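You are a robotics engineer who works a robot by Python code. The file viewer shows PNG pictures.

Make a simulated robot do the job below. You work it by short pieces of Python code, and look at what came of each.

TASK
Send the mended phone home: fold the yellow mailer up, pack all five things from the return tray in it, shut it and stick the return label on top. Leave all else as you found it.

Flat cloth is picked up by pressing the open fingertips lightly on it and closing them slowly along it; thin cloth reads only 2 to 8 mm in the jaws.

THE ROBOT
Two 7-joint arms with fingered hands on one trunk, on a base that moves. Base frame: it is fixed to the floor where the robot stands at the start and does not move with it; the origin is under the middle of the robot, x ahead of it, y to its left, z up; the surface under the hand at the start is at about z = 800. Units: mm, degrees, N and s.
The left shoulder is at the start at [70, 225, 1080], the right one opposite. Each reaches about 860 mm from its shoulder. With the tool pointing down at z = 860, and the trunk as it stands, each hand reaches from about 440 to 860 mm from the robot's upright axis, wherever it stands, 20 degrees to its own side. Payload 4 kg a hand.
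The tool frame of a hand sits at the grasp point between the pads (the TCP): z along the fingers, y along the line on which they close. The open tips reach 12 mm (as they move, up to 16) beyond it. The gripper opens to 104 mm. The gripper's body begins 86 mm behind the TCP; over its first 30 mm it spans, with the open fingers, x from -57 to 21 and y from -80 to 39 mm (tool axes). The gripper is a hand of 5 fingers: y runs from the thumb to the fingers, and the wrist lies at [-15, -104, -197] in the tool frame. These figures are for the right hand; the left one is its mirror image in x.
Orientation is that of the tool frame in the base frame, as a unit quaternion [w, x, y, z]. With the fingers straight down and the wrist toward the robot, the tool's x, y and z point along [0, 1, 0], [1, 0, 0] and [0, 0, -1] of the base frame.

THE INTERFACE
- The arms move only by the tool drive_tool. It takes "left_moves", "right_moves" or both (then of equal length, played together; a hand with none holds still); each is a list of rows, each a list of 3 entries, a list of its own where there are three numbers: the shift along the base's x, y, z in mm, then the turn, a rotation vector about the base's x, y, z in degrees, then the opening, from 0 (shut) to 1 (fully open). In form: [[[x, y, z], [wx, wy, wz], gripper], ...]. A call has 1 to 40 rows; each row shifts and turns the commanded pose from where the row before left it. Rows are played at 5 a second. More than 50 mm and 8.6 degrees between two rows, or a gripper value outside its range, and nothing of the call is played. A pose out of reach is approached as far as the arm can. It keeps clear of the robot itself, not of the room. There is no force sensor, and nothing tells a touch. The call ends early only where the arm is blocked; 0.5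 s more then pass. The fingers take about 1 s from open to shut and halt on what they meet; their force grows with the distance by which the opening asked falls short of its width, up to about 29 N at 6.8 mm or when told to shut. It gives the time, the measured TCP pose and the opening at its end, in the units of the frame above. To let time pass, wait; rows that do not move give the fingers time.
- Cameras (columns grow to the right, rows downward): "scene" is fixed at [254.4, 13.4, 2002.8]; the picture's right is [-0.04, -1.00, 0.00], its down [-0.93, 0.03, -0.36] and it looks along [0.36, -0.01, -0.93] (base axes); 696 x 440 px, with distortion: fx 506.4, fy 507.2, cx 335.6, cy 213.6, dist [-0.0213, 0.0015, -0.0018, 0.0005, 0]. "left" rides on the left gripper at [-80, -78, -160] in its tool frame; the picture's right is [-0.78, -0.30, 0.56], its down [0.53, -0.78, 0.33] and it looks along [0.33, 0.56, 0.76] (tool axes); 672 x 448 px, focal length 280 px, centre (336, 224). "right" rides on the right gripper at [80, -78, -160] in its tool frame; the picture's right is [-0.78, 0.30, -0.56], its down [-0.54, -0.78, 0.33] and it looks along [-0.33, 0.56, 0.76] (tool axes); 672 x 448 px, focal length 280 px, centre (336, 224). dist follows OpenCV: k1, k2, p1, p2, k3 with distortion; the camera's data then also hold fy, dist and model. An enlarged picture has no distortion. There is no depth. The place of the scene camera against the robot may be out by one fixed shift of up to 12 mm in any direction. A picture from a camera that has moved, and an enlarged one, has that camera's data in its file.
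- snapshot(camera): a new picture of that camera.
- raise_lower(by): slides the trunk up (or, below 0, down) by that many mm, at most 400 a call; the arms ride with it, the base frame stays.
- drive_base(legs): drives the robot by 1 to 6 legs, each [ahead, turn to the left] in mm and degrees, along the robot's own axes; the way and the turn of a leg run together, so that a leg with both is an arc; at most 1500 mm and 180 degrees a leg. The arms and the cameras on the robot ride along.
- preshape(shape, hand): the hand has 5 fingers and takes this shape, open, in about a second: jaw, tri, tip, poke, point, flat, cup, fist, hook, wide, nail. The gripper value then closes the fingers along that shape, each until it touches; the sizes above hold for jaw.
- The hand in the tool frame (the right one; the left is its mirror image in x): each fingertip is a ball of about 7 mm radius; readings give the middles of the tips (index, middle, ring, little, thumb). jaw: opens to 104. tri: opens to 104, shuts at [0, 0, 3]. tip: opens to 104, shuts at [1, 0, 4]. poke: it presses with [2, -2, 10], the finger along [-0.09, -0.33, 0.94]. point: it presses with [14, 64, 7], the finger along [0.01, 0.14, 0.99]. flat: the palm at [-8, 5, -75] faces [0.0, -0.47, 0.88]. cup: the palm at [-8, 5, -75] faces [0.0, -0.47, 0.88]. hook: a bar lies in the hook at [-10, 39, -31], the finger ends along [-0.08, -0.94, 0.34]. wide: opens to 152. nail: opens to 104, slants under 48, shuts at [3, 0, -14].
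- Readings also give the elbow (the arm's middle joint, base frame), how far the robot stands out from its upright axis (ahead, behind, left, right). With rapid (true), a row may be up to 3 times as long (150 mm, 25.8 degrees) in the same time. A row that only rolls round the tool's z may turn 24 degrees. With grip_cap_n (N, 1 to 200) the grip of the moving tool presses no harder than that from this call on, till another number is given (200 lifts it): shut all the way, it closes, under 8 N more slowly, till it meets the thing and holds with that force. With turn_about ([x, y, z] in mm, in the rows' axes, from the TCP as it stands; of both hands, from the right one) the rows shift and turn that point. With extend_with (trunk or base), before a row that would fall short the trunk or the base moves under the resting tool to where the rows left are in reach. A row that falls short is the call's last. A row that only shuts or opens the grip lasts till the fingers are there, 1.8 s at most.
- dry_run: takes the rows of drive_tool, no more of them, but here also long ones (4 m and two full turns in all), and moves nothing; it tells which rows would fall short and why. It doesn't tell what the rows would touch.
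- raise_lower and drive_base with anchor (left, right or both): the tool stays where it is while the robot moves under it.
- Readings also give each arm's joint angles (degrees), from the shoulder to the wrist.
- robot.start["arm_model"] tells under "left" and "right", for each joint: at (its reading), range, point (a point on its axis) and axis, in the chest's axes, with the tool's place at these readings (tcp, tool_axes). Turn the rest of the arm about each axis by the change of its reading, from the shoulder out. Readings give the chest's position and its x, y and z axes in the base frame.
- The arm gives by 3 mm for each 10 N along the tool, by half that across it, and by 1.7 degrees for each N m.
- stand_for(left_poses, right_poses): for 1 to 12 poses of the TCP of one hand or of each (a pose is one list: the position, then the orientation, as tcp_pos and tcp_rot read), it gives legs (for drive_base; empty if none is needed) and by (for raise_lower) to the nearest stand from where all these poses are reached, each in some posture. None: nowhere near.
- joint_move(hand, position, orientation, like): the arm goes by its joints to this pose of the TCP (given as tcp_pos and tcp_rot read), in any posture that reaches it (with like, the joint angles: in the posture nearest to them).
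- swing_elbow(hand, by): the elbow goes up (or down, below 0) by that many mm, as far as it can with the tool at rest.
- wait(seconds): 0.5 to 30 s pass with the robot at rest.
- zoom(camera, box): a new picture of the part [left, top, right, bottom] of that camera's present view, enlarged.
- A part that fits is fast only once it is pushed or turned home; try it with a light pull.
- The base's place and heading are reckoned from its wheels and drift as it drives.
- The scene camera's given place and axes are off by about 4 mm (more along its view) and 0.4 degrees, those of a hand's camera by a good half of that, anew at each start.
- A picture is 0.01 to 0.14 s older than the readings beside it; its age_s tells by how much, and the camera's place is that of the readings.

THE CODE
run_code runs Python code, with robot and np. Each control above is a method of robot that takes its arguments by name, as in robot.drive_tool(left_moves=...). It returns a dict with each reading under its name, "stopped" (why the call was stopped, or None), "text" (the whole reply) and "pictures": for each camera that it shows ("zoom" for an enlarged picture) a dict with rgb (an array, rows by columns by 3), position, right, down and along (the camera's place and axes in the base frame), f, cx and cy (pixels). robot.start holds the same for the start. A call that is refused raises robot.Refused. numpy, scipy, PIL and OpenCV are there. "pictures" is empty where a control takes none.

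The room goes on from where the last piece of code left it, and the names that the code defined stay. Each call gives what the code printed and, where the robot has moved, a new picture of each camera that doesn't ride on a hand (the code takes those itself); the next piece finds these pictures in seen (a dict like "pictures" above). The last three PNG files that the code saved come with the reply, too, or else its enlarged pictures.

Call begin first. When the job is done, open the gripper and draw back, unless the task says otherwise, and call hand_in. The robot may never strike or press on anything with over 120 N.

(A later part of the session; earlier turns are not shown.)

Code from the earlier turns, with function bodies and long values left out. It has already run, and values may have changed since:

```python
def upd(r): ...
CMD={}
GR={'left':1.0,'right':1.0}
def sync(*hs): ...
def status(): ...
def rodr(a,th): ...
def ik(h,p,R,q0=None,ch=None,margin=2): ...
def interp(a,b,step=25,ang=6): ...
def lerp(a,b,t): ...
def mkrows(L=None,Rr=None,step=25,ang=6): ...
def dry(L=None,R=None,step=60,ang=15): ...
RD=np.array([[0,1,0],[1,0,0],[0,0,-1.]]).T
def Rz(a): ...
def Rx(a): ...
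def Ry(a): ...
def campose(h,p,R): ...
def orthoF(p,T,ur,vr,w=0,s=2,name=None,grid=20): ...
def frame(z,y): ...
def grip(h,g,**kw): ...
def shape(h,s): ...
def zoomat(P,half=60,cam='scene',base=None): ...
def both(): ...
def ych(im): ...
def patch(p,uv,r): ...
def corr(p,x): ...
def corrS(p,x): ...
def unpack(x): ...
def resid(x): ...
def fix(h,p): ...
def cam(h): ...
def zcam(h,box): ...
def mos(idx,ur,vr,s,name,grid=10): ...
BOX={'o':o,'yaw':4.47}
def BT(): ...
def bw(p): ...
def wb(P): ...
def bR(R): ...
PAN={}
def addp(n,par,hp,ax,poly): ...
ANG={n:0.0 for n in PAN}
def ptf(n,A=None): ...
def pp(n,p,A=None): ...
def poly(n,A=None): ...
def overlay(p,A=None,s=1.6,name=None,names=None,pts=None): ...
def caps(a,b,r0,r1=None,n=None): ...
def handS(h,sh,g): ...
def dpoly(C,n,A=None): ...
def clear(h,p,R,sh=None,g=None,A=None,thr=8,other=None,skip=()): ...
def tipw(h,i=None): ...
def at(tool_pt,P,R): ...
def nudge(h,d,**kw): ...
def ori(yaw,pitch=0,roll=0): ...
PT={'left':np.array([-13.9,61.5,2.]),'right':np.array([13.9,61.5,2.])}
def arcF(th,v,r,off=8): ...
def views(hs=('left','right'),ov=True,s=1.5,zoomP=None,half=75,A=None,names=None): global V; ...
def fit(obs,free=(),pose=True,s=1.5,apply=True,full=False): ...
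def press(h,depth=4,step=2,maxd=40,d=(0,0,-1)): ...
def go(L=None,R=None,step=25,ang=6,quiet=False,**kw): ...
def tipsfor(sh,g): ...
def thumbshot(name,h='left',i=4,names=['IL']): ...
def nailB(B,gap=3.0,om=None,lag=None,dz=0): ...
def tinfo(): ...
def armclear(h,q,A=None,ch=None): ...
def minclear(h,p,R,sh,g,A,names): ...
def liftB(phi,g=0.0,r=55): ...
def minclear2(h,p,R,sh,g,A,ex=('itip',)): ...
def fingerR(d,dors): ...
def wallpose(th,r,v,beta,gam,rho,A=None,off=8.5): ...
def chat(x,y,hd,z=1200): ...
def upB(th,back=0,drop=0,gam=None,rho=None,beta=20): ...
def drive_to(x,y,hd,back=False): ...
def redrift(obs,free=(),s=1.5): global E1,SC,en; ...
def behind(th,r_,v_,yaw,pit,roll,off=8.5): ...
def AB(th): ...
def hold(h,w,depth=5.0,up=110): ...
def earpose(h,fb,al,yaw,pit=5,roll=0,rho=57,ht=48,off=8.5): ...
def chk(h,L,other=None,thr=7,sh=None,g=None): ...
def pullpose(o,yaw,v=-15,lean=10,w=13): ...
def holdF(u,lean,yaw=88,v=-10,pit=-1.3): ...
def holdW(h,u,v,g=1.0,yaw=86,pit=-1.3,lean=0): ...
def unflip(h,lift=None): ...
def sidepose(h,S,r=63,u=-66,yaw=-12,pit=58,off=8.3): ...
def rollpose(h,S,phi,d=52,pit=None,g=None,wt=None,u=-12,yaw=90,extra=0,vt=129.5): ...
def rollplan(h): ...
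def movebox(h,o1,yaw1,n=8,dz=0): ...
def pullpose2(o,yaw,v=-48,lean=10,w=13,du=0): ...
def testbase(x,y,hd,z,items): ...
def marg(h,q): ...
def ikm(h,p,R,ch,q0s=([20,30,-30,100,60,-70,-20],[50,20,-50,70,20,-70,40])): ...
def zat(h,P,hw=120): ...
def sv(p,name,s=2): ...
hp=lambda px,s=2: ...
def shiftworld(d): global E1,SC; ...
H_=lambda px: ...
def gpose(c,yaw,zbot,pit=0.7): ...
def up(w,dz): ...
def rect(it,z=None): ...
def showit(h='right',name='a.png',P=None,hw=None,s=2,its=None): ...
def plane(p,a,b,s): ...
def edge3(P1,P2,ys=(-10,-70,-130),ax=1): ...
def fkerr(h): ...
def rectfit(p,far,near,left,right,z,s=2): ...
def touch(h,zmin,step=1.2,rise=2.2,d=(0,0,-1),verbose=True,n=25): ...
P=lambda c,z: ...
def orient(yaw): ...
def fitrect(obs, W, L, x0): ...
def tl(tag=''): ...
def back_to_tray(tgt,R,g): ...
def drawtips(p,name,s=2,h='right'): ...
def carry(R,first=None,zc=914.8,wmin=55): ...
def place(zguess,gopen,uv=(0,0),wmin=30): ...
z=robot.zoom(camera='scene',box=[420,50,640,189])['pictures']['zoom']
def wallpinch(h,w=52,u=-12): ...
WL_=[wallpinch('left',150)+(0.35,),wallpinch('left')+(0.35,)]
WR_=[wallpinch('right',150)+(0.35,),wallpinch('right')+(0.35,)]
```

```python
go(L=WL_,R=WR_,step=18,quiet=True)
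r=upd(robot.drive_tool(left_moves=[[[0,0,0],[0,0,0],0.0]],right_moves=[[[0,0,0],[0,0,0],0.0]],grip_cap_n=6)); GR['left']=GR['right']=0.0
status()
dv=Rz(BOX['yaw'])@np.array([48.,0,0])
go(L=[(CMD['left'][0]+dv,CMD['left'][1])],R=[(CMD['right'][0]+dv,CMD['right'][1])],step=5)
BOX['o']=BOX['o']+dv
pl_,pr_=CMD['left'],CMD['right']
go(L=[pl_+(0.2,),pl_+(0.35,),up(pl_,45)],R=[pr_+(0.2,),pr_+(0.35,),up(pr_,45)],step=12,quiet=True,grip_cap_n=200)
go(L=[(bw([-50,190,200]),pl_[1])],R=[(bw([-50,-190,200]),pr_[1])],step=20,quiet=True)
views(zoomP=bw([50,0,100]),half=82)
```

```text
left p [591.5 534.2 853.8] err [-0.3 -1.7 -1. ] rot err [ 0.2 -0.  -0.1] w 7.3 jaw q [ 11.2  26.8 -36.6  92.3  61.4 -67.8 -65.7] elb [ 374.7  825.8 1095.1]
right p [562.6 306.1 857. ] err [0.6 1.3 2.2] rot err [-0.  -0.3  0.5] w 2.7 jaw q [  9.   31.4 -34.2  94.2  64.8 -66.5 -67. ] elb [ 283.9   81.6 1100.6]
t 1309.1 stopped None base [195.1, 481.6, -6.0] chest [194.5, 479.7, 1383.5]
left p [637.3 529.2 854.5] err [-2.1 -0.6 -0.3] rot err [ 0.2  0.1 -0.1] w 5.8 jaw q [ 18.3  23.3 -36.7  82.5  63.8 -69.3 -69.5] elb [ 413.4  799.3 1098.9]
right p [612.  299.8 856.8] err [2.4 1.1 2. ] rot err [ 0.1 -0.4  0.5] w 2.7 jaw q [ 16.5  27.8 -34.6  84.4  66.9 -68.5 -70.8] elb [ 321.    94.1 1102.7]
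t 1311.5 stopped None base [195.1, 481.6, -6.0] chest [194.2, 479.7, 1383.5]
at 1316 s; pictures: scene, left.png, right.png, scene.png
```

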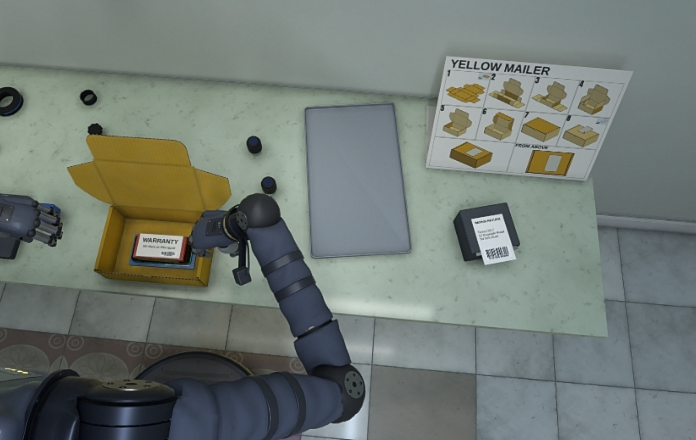

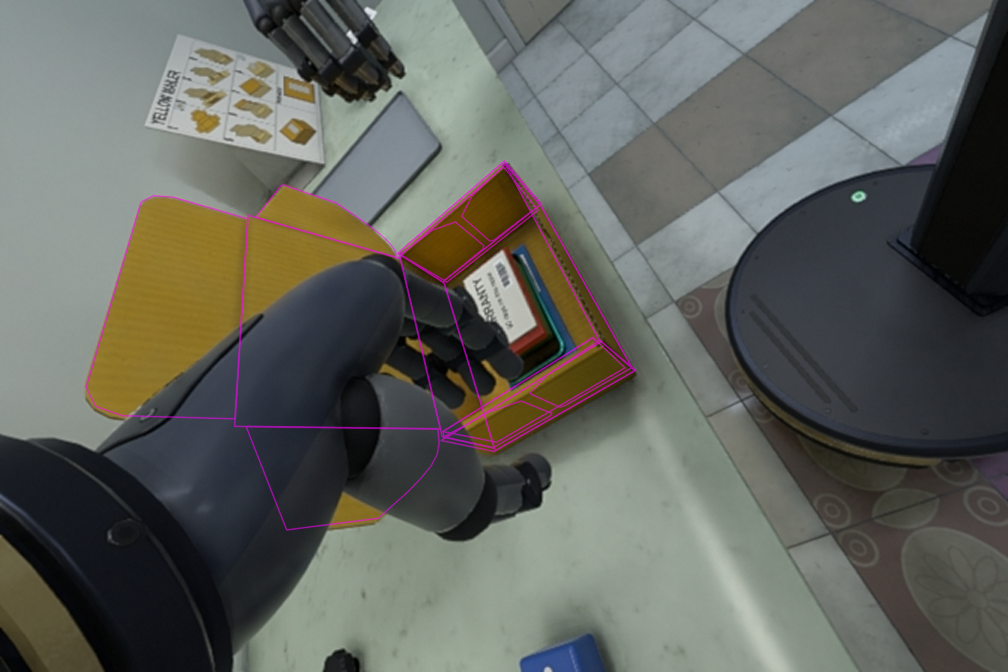

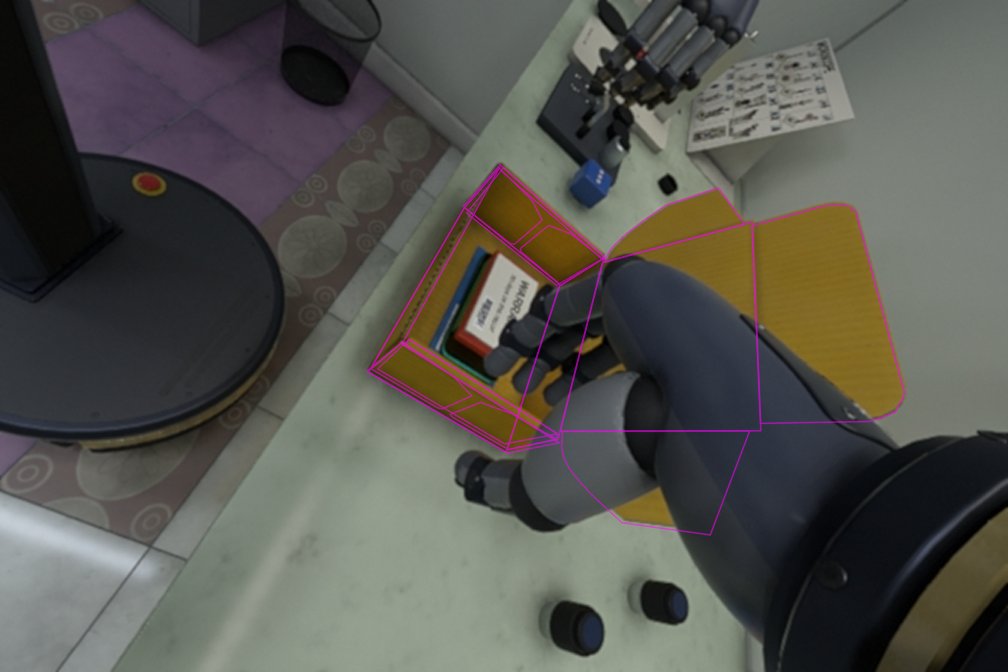

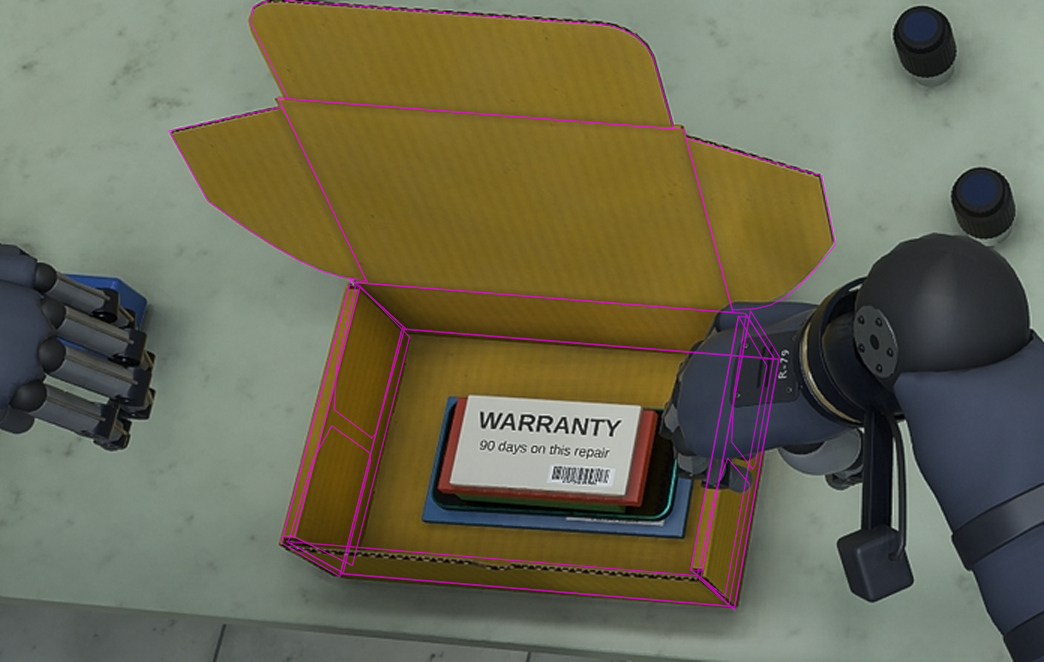

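```python
def AA(**k): A=dict(ANG); A.update(k); return A
def lidpinch(h,phi,v,s=176,dp=0):
    A=AA(lid=phi); return (pp('T',[158+s,v,0],A),ori(0,phi+dp))
def wingtip(h,phi,th,s,d,off=8.3):
    sg=1 if h=='left' else -1; n='W'+('L' if sg>0 else 'R'); A=AA(lid=phi,**{n:th})
    return pp(n,[158+s,sg*(110+d),-off],A),A
def wingpose(h,phi,th,yaw,pit,s=102,d=55,off=8.3,roll=0):
    sg=1 if h=='left' else -1; c,A=wingtip(h,phi,th,s,d,off)
    return at(PT[h],c,ori(-sg*yaw,pit)),A
print(PT)
phi=-5
for ph in (-18,-5):
    w=lidpinch('right',ph,10); q,e=ik('right',*w); print(ph,np.round(w[0]),q.round(),e,clear('right',*w,sh='jaw',g=0.05,A=AA(lid=ph),thr=5))
hold_=lidpinch('right',phi,10)
def notip(h,p,R,sh,g,A,other=None):
    S,lab=handS(h,sh,g); C=p+S[:,:3]@R.T; m=~np.isin(lab,['itip'])
    dmin=min((dpoly(C[m],n,A)-S[m,3]+np.where(lab[m]=='idist',6,0)).min() for n in PAN)
    do=99
    if other is not None:
        oh='left' if h=='right' else 'right'; S2,_=handS(oh,other[2],other[3]); C2=other[0]+S2[:,:3]@other[1].T
        do=(np.linalg.norm(C[:,None]-C2[None],axis=2)-S[:,3][:,None]-S2[None,:,3]).min()
    return dmin,do
for th in (0,45,90,133):
    print('th',th)
    for yaw in (30,50,70,90):
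        row=[]
        for pit in (0,15,30,45):
            w,A=wingpose('left',phi,th,yaw,pit); q,e=ik('left',*w); dm,do=notip('left',*w,'point',1.0,A,hold_+('jaw',0.05))
            row.append('%3d/%3d e%d m%d'%(dm,do,e,marg('left',q)))
        print('  yaw',yaw,row)
```

```text
{'left': array([-14.1,  62.5,   0.1]), 'right': array([13.9, 61.5,  2. ])}
-18 [ 770.  406. 1049.] [ 48.   3. -44.  77.  21. -97.  43.] 0.0227465348305101 ['T:idist 4', 'T:itip 1', 'T:ltip 4', 'T:mdist 5', 'T:mtip 1', 'T:rtip 2', 'T:thumb 4', 'T:ttip 2']
-5 [ 731.  411. 1057.] [ 30.  -2. -35.  98.  -3. -98.  35.] 0.005577270316372907 ['T:idist 4', 'T:itip 1', 'T:ltip 4', 'T:mdist 5', 'T:mtip 1', 'T:rtip 2', 'T:thumb 4', 'T:ttip 2']
th 0
  yaw 30 [' -2/ 99 e0 m35', ' -1/150 e0 m34', ' -2/151 e0 m37', ' -1/151 e0 m32']
  yaw 50 ['  0/129 e0 m43', ' -2/151 e0 m47', ' -2/151 e0 m47', '  0/151 e0 m39']
  yaw 70 ['  1/147 e0 m37', '  0/152 e0 m43', '  0/151 e0 m41', '  0/151 e0 m34']
  yaw 90 ['  3/147 e0 m27', '  2/151 e0 m27', '  5/151 e0 m21', '  6/150 e13 m5']
th 45
  yaw 30 ['  2/121 e0 m26', '  0/148 e0 m27', '  2/147 e0 m33', '  2/147 e0 m31']
  yaw 50 ['  4/141 e0 m36', '  4/148 e0 m38', '  6/147 e0 m46', '  6/147 e0 m38']
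  yaw 70 ['  6/144 e0 m38', '  7/148 e0 m45', '  8/147 e0 m43', '  8/147 e0 m36']
  yaw 90 ['  8/143 e0 m28', '  8/148 e0 m28', '  9/147 e0 m24', '  9/147 e0 m16']
th 90
  yaw 30 ['  7/109 e0 m22', '  8/123 e0 m22', '  8/123 e0 m29', '  8/123 e0 m32']
  yaw 50 ['  8/115 e0 m30', '  9/123 e0 m32', '  9/123 e0 m40', ' 10/122 e0 m37']
  yaw 70 ['  8/117 e0 m38', '  9/123 e0 m47', ' 10/123 e0 m48', ' 10/122 e0 m40']
  yaw 90 ['  8/115 e0 m29', '  9/123 e0 m32', ' 10/123 e0 m28', ' 11/122 e0 m21']
th 133
  yaw 30 ['  9/ 78 e0 m24', '  9/ 88 e0 m24', ' 10/ 91 e0 m24', ' 11/ 91 e0 m41']
  yaw 50 ['  8/ 79 e0 m32', '  9/ 89 e0 m33', ' 10/ 91 e0 m40', ' 11/ 91 e0 m36']
  yaw 70 ['  8/ 79 e0 m37', '  9/ 88 e0 m47', ' 10/ 91 e0 m45', ' 10/ 91 e0 m37']
  yaw 90 [' -4/ 77 e0 m30', '  0/ 86 e0 m34', '  4/ 91 e0 m31', '  6/ 91 e0 m24']
at 1316 s; pictures: none, as the robot has not moved
```

```python
ph0=ANG['lid']
a1=lidpinch('right',ph0,20,s=262,dp=8); a2=lidpinch('right',ph0,20,s=178,dp=5)
Wp=[(bw([20,-170,335]),ori(50,0),0.5),a1+(0.5,),a2+(0.4,)]
dry(R=Wp)
prev=CMD['right']
for w in Wp:
    for t in (0.33,0.66,1):
        x=lerp(prev,w,t); print(np.round(x[0]),clear('right',x[0],x[1],sh='jaw',g=w[2],thr=10))
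    prev=w
```

```text
9 every row is in reach
right fingertips at the last pose, as now bent (base frame): [[798.0, 419.0, 1043.0], [795.0, 402.0, 1043.0], [795.0, 385.0, 1047.0], [797.0, 370.0, 1058.0], [748.0, 419.0, 1055.0]]
Traceback (most recent call last):
  File "code196", line 8, in <module>
    x=lerp(prev,w,t); print(np.round(x[0]),clear('right',x[0],x[1],sh='jaw',g=w[2],thr=10))
  File "code7", line 32, in lerp
    (p0,R0),(p1,R1)=a,b
            ^^^^^^^
ValueError: too many values to unpack (expected 2)
at 1316 s; pictures: scene
```

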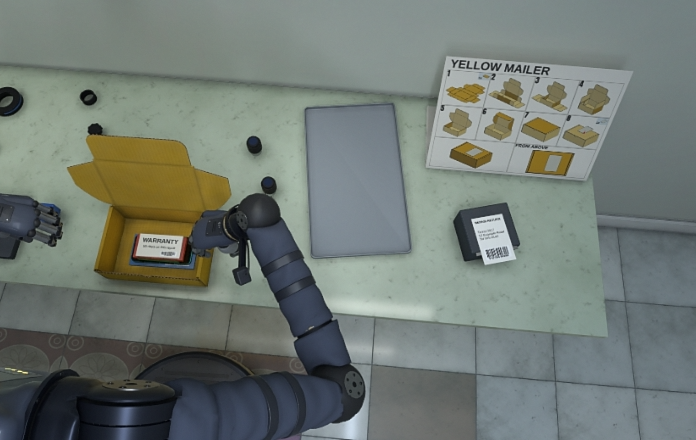

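```python
def pathchk(h,W,sh,g=None,A=None,thr=8,start=None,other=None,n=4,skip=()):
    prev=start or CMD[h]; bad=[]
    for k,w in enumerate(W):
        gg=w[2] if len(w)>2 else (g if g is not None else GR[h])
        for t in np.linspace(0,1,n+1)[1:]:
            x=lerp(prev[:2],w[:2],t); c=clear(h,x[0],x[1],sh=sh,g=gg,A=A,thr=thr,other=other,skip=skip)
            if c: bad.append((k,round(t,2),c)); print(k,round(t,2),np.round(x[0]),c)
        prev=w
    return bad
bad=pathchk('right',Wp,'jaw')
if not bad:
    go(R=Wp[:2],step=22,quiet=True); go(R=Wp[2:],step=10,quiet=True)
    grip('right',0,grip_cap_n=20); status()
    views(zoomP=bw([50,0,100]),half=82)
```

```text
left p [ 610.6  606.5 1000.9] err [-0.5 -1.  -1.9] rot err [0.2 0.1 0.2] w 35.9 jaw q [ 15.2  39.9 -24.9 110.6  74.7 -83.3 -56. ] elb [ 393.6  890.1 1139.5]
right p [ 774.6  414.8 1051.3] err [ 2.7 -0.5  0.4] rot err [-0.4  0.   0.8] w 0.1 jaw q [ 52.6   7.  -54.7  80.1  26.5 -92.5  51.2] elb [ 507.1  196.3 1190.6]
t 1325.0 stopped None base [195.1, 481.6, -6.1] chest [194.1, 480.2, 1381.9]
at 1325 s; pictures: scene, left.png, right.png, scene.png
```

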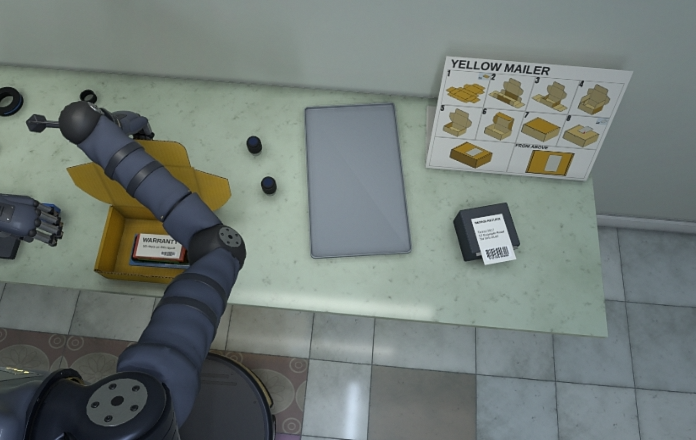

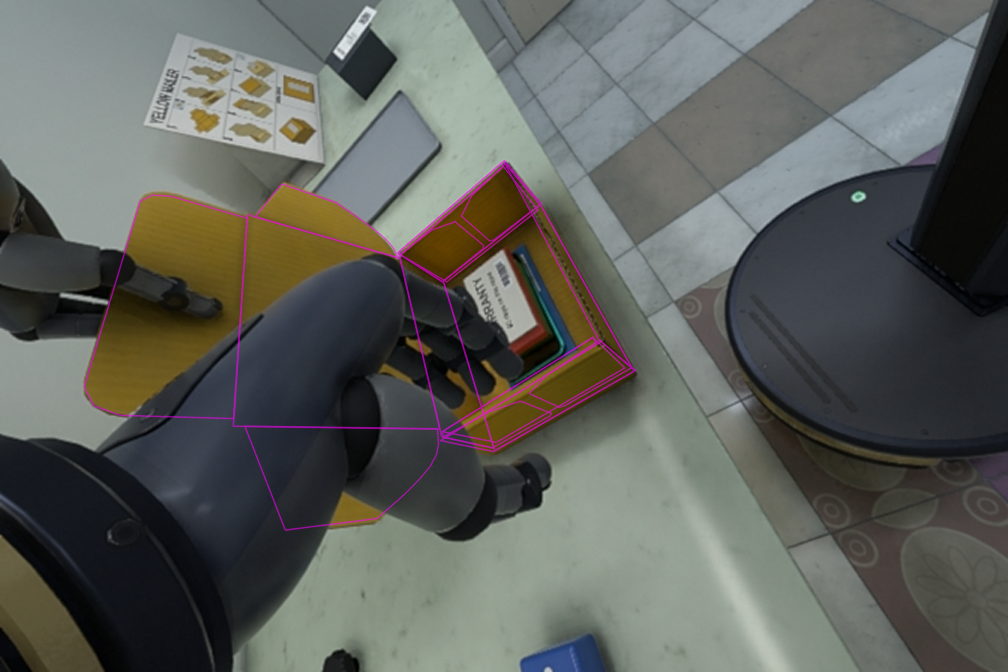

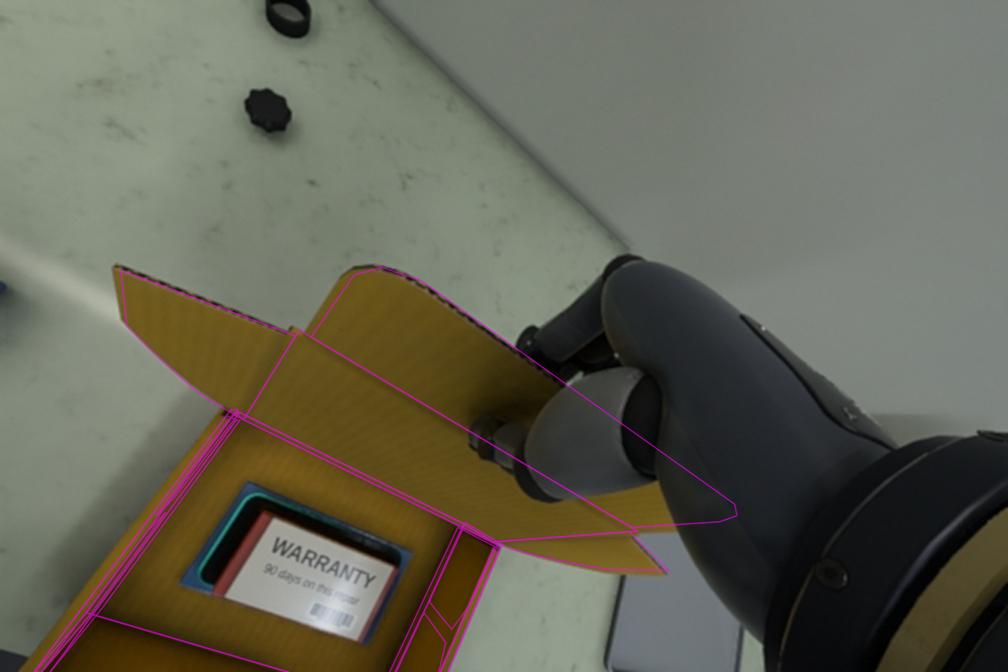

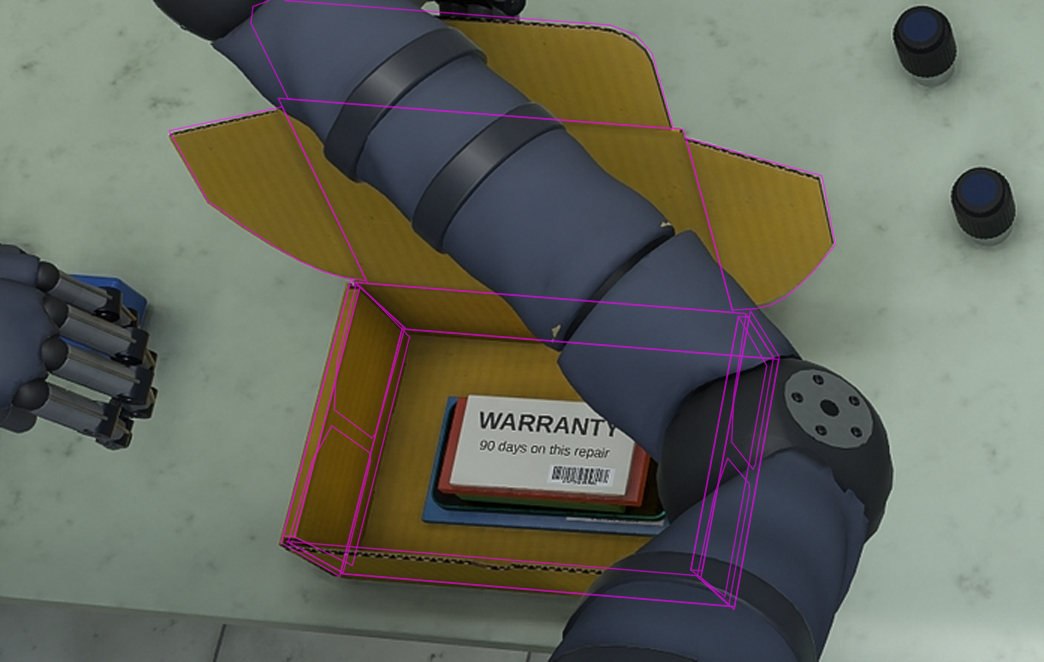

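```python
phi=-8
go(R=[lidpinch('right',p_,20,s=178,dp=5) for p_ in (-14.5,-11,phi)],step=6,quiet=True); ANG['lid']=phi
shape('left','point'); 
def wp(h,th,off=8.3,d=56,s=105,phi_=None):
    yaw=np.interp(th,[0,45,90,135],[88,80,70,62]); pit=np.interp(th,[0,135],[22,30])
    return wingpose(h,phi if phi_ is None else phi_,th,yaw,pit,s=s,d=d,off=off)
w_a=wp('left',0,off=-60,d=115)[0]; w_b=wp('left',0,off=22,d=110)[0]; w_c=wp('left',0,off=20,d=56)[0]
Wl=[w_a,w_b,w_c]
bad=pathchk('left',Wl,'point',g=1.0,other=CMD['right'],thr=6)
dry(L=Wl+[wp('left',t)[0] for t in range(0,136,15)])
if not bad:
    go(L=Wl,step=15,quiet=True); status()
    views(zoomP=bw([50,60,150]),half=82)
```

```text
16 every row is in reach
left fingertips at the last pose, as now bent (base frame): [[694.0, 481.0, 991.0], [685.0, 571.0, 1000.0], [698.0, 582.0, 1005.0], [709.0, 587.0, 1006.0], [676.0, 516.0, 1000.0]]
left p [790.6 619.  959.2] err [ 0.7 -0.2 -0.2] rot err [0.1 0.1 0.1] w 0.0 point q [ 41.4  23.1 -21.2  43.7  90.3 -87.5 -98.2] elb [ 516.3  794.5 1163.8]
right p [ 744.3  420.1 1060.6] err [2.4 0.9 2.8] rot err [-0.3  0.2  0.5] w 0.1 jaw q [ 48.2  11.7 -58.9  95.6  18.1 -93.4  59.2] elb [ 481.5  169.6 1172.1]
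t 1332.8 stopped None base [195.1, 481.6, -6.1] chest [194.1, 479.9, 1382.4]
at 1333 s; pictures: scene, left.png, right.png, scene.png
```

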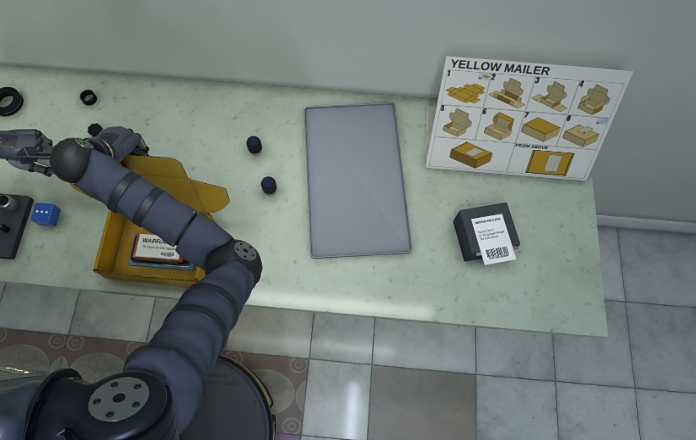

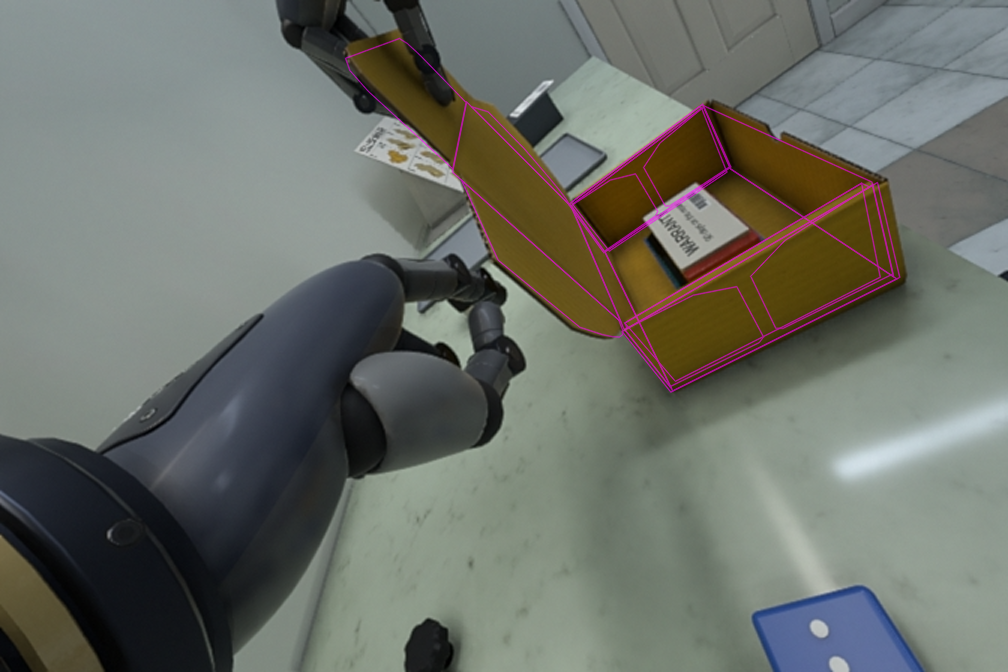

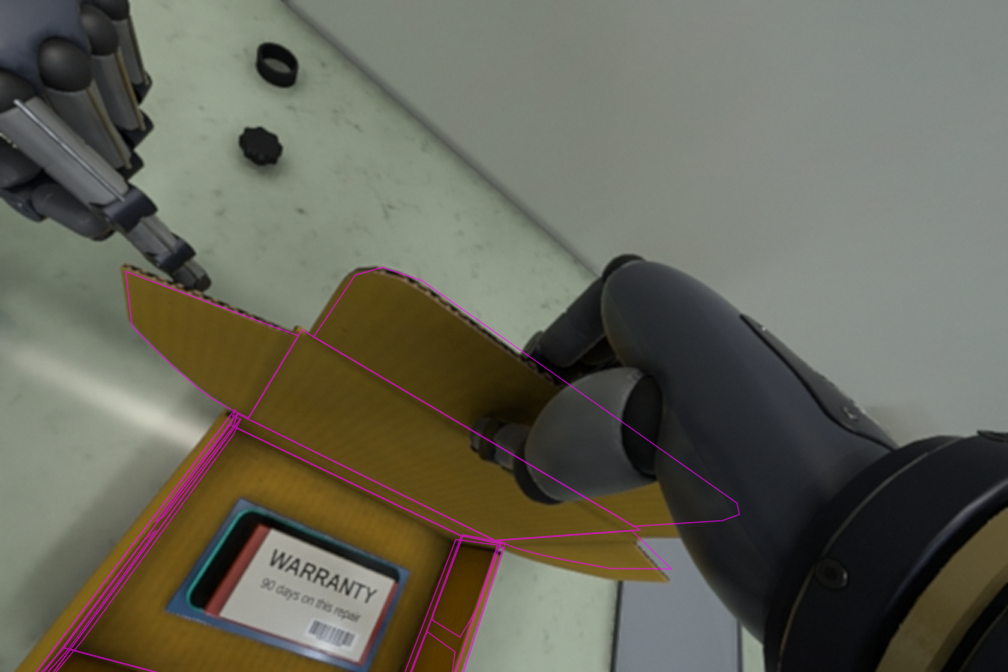

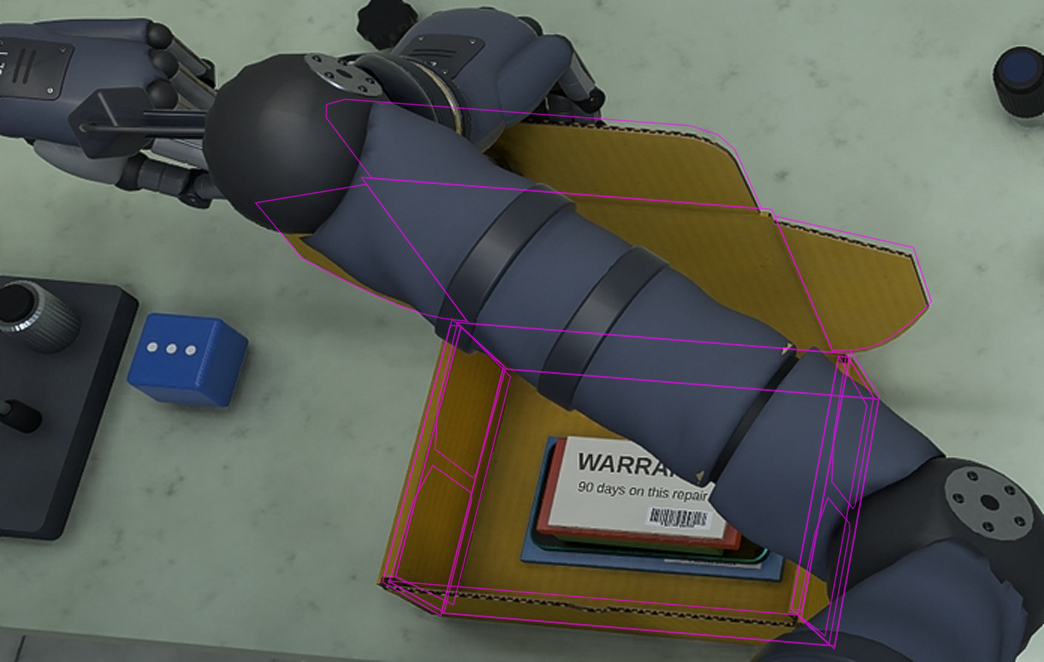

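```python
nudge('right',np.array([0,0,-3.]),quiet=True)
go(L=[wp('left',t)[0] for t in range(0,76,15)],step=5,ang=3)
ANG['WL']=75
views(zoomP=False)
```

```text
left p [699.4 597.1 963.3] err [-0.9  0.9 -1.7] rot err [0.1 0.4 0.3] w 0.0 point q [ 11.7  29.5 -12.3  85.4  91.6 -69.4 -77. ] elb [ 383.5  845.3 1102.6]
right p [ 744.7  419.1 1057.7] err [ 2.8 -0.1  2.9] rot err [-0.6  0.   0.6] w 0.1 jaw q [ 48.   11.8 -59.2  95.5  17.7 -93.2  59.1] elb [ 480.7  170.8 1173. ]
t 1338.5 stopped None base [195.1, 481.6, -6.1] chest [194.2, 480.2, 1383.0]
at 1339 s; pictures: scene, left.png, right.png
```

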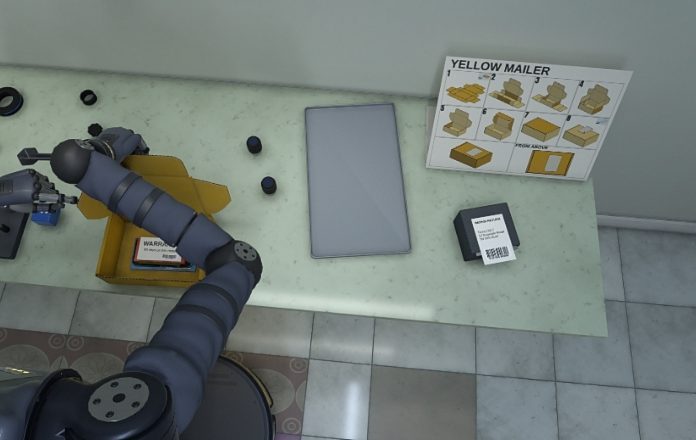

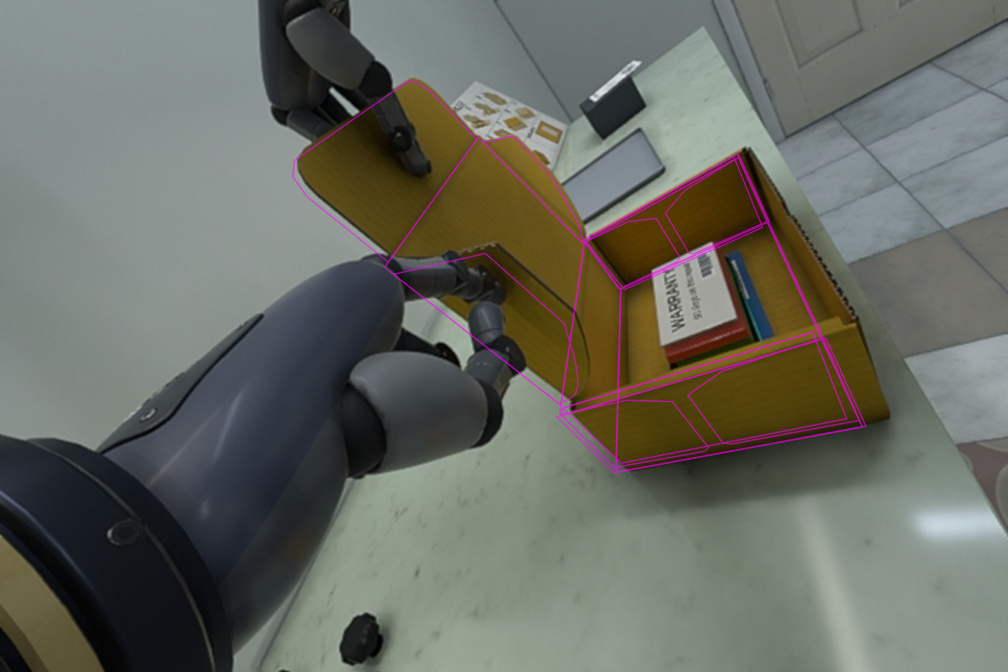

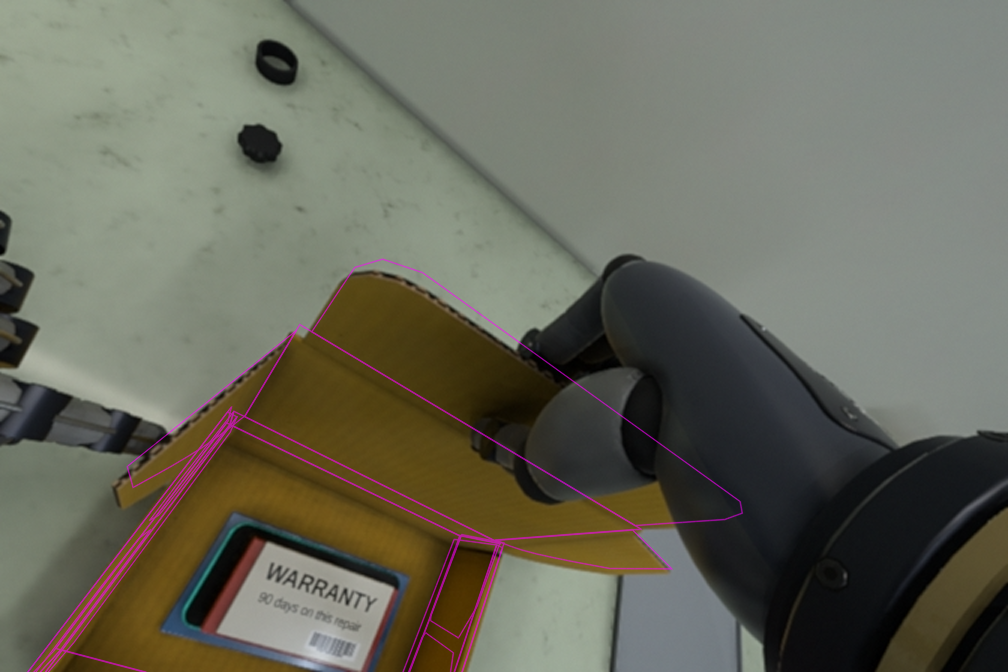

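```python
import inspect
status()
print(BOX, ANG, phi)
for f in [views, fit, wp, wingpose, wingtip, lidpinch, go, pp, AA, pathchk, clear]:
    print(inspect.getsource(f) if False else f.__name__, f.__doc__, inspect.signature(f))
views(['left','right'])
```

```text
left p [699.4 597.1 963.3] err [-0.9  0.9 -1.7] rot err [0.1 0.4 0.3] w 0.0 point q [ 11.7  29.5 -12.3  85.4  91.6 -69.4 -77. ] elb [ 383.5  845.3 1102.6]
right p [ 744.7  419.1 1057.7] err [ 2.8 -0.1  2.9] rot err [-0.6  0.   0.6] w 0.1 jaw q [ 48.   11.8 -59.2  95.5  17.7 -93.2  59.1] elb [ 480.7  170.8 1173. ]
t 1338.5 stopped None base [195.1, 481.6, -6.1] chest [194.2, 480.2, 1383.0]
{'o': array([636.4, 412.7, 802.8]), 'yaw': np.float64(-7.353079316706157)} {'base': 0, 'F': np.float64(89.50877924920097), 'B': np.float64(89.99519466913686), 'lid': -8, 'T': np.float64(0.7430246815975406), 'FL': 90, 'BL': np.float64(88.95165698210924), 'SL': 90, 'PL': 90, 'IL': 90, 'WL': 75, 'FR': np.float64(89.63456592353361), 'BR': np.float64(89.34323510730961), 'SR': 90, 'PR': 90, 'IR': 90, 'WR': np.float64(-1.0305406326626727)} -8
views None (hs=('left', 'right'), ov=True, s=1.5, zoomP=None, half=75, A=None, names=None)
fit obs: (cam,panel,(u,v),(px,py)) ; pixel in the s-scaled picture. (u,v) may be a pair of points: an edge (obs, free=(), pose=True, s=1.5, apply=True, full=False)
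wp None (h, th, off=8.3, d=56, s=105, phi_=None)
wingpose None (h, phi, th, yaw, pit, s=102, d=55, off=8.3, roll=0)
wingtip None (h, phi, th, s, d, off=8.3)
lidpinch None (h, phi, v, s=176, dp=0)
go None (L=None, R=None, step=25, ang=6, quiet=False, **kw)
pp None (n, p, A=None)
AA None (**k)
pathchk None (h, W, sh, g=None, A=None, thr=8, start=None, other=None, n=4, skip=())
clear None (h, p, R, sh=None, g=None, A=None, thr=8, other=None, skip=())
at 1339 s; pictures: left.png, right.png, scene.png
```

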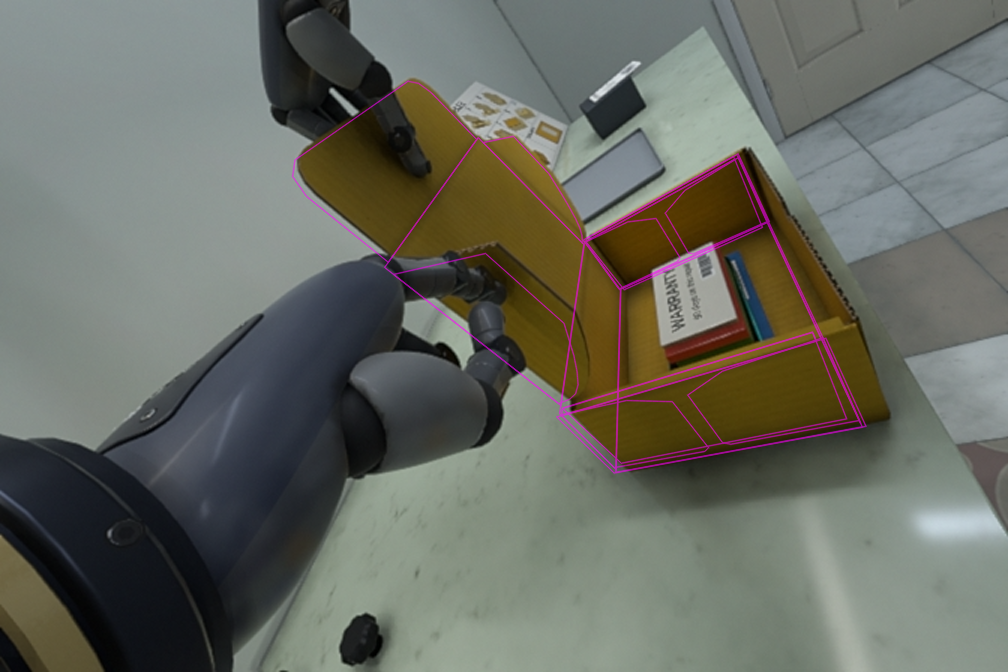

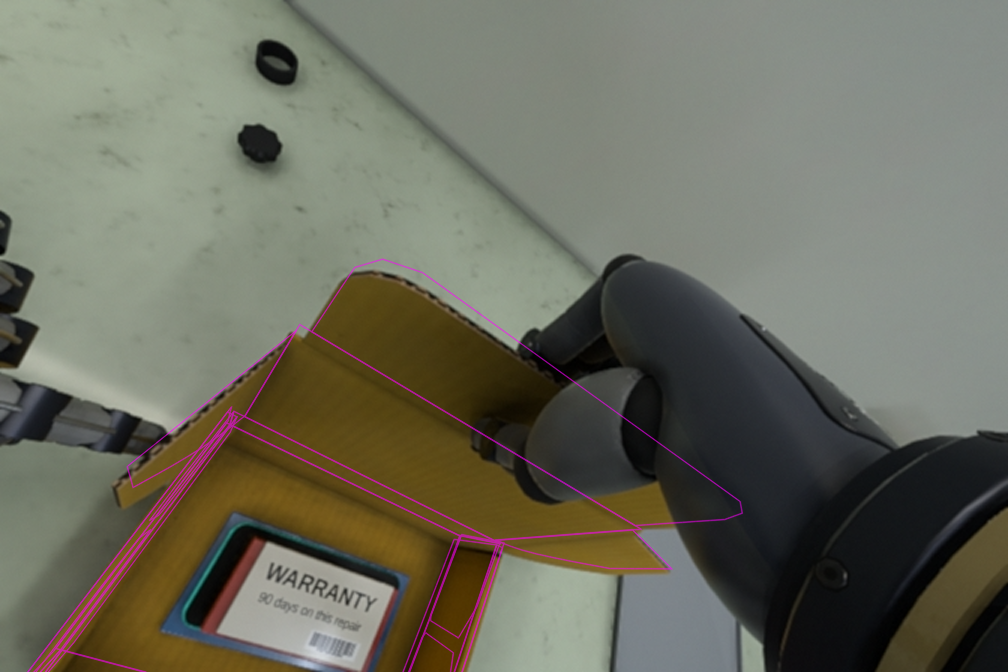

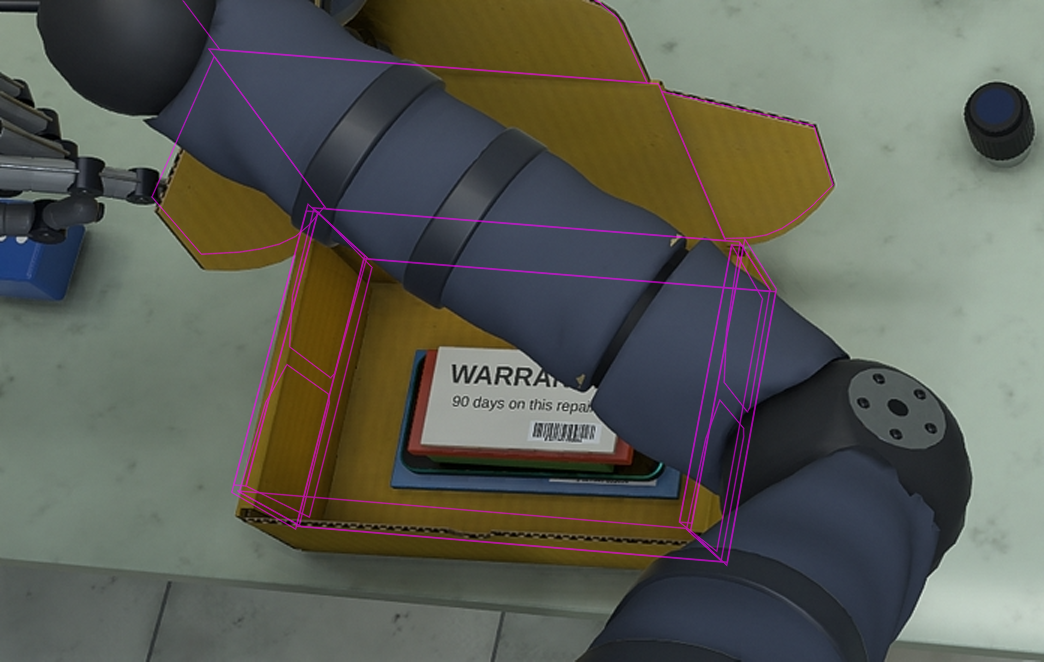

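```python
for k,v in PAN.items(): print(k, v if not isinstance(v,dict) else {a:(np.round(b,1).tolist() if hasattr(b,'__len__') and not isinstance(b,str) else b) for a,b in v.items()})
print(V.keys())
print(wp('left',75))
views(['left','right'],ov=False)
```

```text
base (None, array([79.3,  0. ,  0. ]), array([0., 1., 0.]), array([[ -79.3, -120.3,    0. ],
       [  79.3, -120.3,    0. ],
       [  79.3,  120.3,    0. ],
       [ -79.3,  120.3,    0. ]]))
F ('base', array([-79.3,   0. ,   0. ]), array([0., 1., 0.]), array([[ -79.3, -117.5,    0. ],
       [ -79.3,  117.5,    0. ],
       [-158.5,  117.5,    0. ],
       [-158.5, -117.5,    0. ]]))
B ('base', array([79.3,  0. ,  0. ]), array([ 0., -1.,  0.]), array([[  79.3, -117.5,    0. ],
       [  79.3,  117.5,    0. ],
       [ 158. ,  117.5,    0. ],
       [ 158. , -117.5,    0. ]]))
lid ('B', array([158.,   0.,   0.]), array([ 0., -1.,  0.]), array([[ 158. , -110. ,    0. ],
       [ 158. ,  110. ,    0. ],
       [ 312.5,  110. ,    0. ],
       [ 312.5, -110. ,    0. ]]))
T ('lid', array([312.5,   0. ,   0. ]), array([ 0., -1.,  0.]), array([[ 312.5, -104.5,    0. ],
       [ 312.5,  104.5,    0. ],
       [ 368. ,  104.5,    0. ],
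       [ 380. ,   99. ,    0. ],
       [ 386. ,   87. ,    0. ],
       [ 386. ,  -87. ,    0. ],
       [ 380. ,  -99. ,    0. ],
       [ 368. , -104.5,    0. ]]))
FL ('F', array([  0. , 117.5,   0. ]), array([1., 0., 0.]), array([[ -82. ,  117.5,    0. ],
       [ -82.5,  188. ,    0. ],
       [ -86. ,  192. ,    0. ],
       [-141. ,  192. ,    0. ],
       [-153. ,  167. ,    0. ],
       [-156.5,  117.5,    0. ]]))
BL ('B', array([  0. , 117.5,   0. ]), array([1., 0., 0.]), array([[ 82. , 117.5,   0. ],
       [ 82.5, 188. ,   0. ],
       [ 86. , 192. ,   0. ],
       [141. , 192. ,   0. ],
       [153. , 167. ,   0. ],
       [156.5, 117.5,   0. ]]))
SL ('base', array([  0. , 120.3,   0. ]), array([1., 0., 0.]), array([[-81. , 120.3,   0. ],
       [ 81. , 120.3,   0. ],
       [ 81. , 199.5,   0. ],
       [-81. , 199.5,   0. ]]))
PL ('SL', array([  0. , 199.5,   0. ]), array([1., 0., 0.]), array([[-77. , 199.5,   0. ],
       [ 77. , 199.5,   0. ],
       [ 77. , 206. ,   0. ],
       [-77. , 206. ,   0. ]]))
IL ('PL', array([  0., 206.,   0.]), array([1., 0., 0.]), array([[-77., 206.,   0.],
       [ 77., 206.,   0.],
       [ 74., 284.,   0.],
       [-74., 284.,   0.]]))
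WL ('lid', array([  0., 110.,   0.]), array([1., 0., 0.]), array([[160.5, 110. ,   0. ],
       [306. , 110. ,   0. ],
       [283. , 180. ,   0. ],
       [226. , 180. ,   0. ],
       [201. , 164. ,   0. ],
       [187.5, 154. ,   0. ],
       [175.8, 144. ,   0. ],
       [167.5, 134. ,   0. ],
       [163. , 124. ,   0. ]]))
FR ('F', array([   0. , -117.5,    0. ]), array([-1.,  0.,  0.]), array([[ -82. , -117.5,    0. ],
       [ -82.5, -188. ,    0. ],
       [ -86. , -192. ,    0. ],
       [-141. , -192. ,    0. ],
       [-153. , -167. ,    0. ],
       [-156.5, -117.5,    0. ]]))
BR ('B', array([   0. , -117.5,    0. ]), array([-1.,  0.,  0.]), array([[  82. , -117.5,    0. ],
       [  82.5, -188. ,    0. ],
       [  86. , -192. ,    0. ],
       [ 141. , -192. ,    0. ],
       [ 153. , -167. ,    0. ],
       [ 156.5, -117.5,    0. ]]))
SR ('base', array([   0. , -120.3,    0. ]), array([-1.,  0.,  0.]), array([[ -81. , -120.3,    0. ],
       [  81. , -120.3,    0. ],
       [  81. , -199.5,    0. ],
       [ -81. , -199.5,    0. ]]))
PR ('SR', array([   0. , -199.5,    0. ]), array([-1.,  0.,  0.]), array([[ -77. , -199.5,    0. ],
       [  77. , -199.5,    0. ],
       [  77. , -206. ,    0. ],
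       [ -77. , -206. ,    0. ]]))
IR ('PR', array([   0., -206.,    0.]), array([-1.,  0.,  0.]), array([[ -77., -206.,    0.],
       [  77., -206.,    0.],
       [  74., -284.,    0.],
       [ -74., -284.,    0.]]))
WR ('lid', array([   0., -110.,    0.]), array([-1.,  0.,  0.]), array([[ 160.5, -110. ,    0. ],
       [ 306. , -110. ,    0. ],
       [ 283. , -180. ,    0. ],
       [ 226. , -180. ,    0. ],
       [ 201. , -164. ,    0. ],
       [ 187.5, -154. ,    0. ],
       [ 175.8, -144. ,    0. ],
       [ 167.5, -134. ,    0. ],
       [ 163. , -124. ,    0. ]]))
dict_keys(['left', 'right', 'scene'])
((array([700.3, 596.2, 965. ]), array([[ 1. ,  0.1,  0.1],
       [ 0.2, -0.9, -0.4],
       [ 0. ,  0.4, -0.9]])), {'base': 0, 'F': np.float64(89.50877924920097), 'B': np.float64(89.99519466913686), 'lid': -8, 'T': np.float64(0.7430246815975406), 'FL': 90, 'BL': np.float64(88.95165698210924), 'SL': 90, 'PL': 90, 'IL': 90, 'WL': 75, 'FR': np.float64(89.63456592353361), 'BR': np.float64(89.34323510730961), 'SR': 90, 'PR': 90, 'IR': 90, 'WR': np.float64(-1.0305406326626727)})
at 1339 s; pictures: left.png, right.png, scene.png
```

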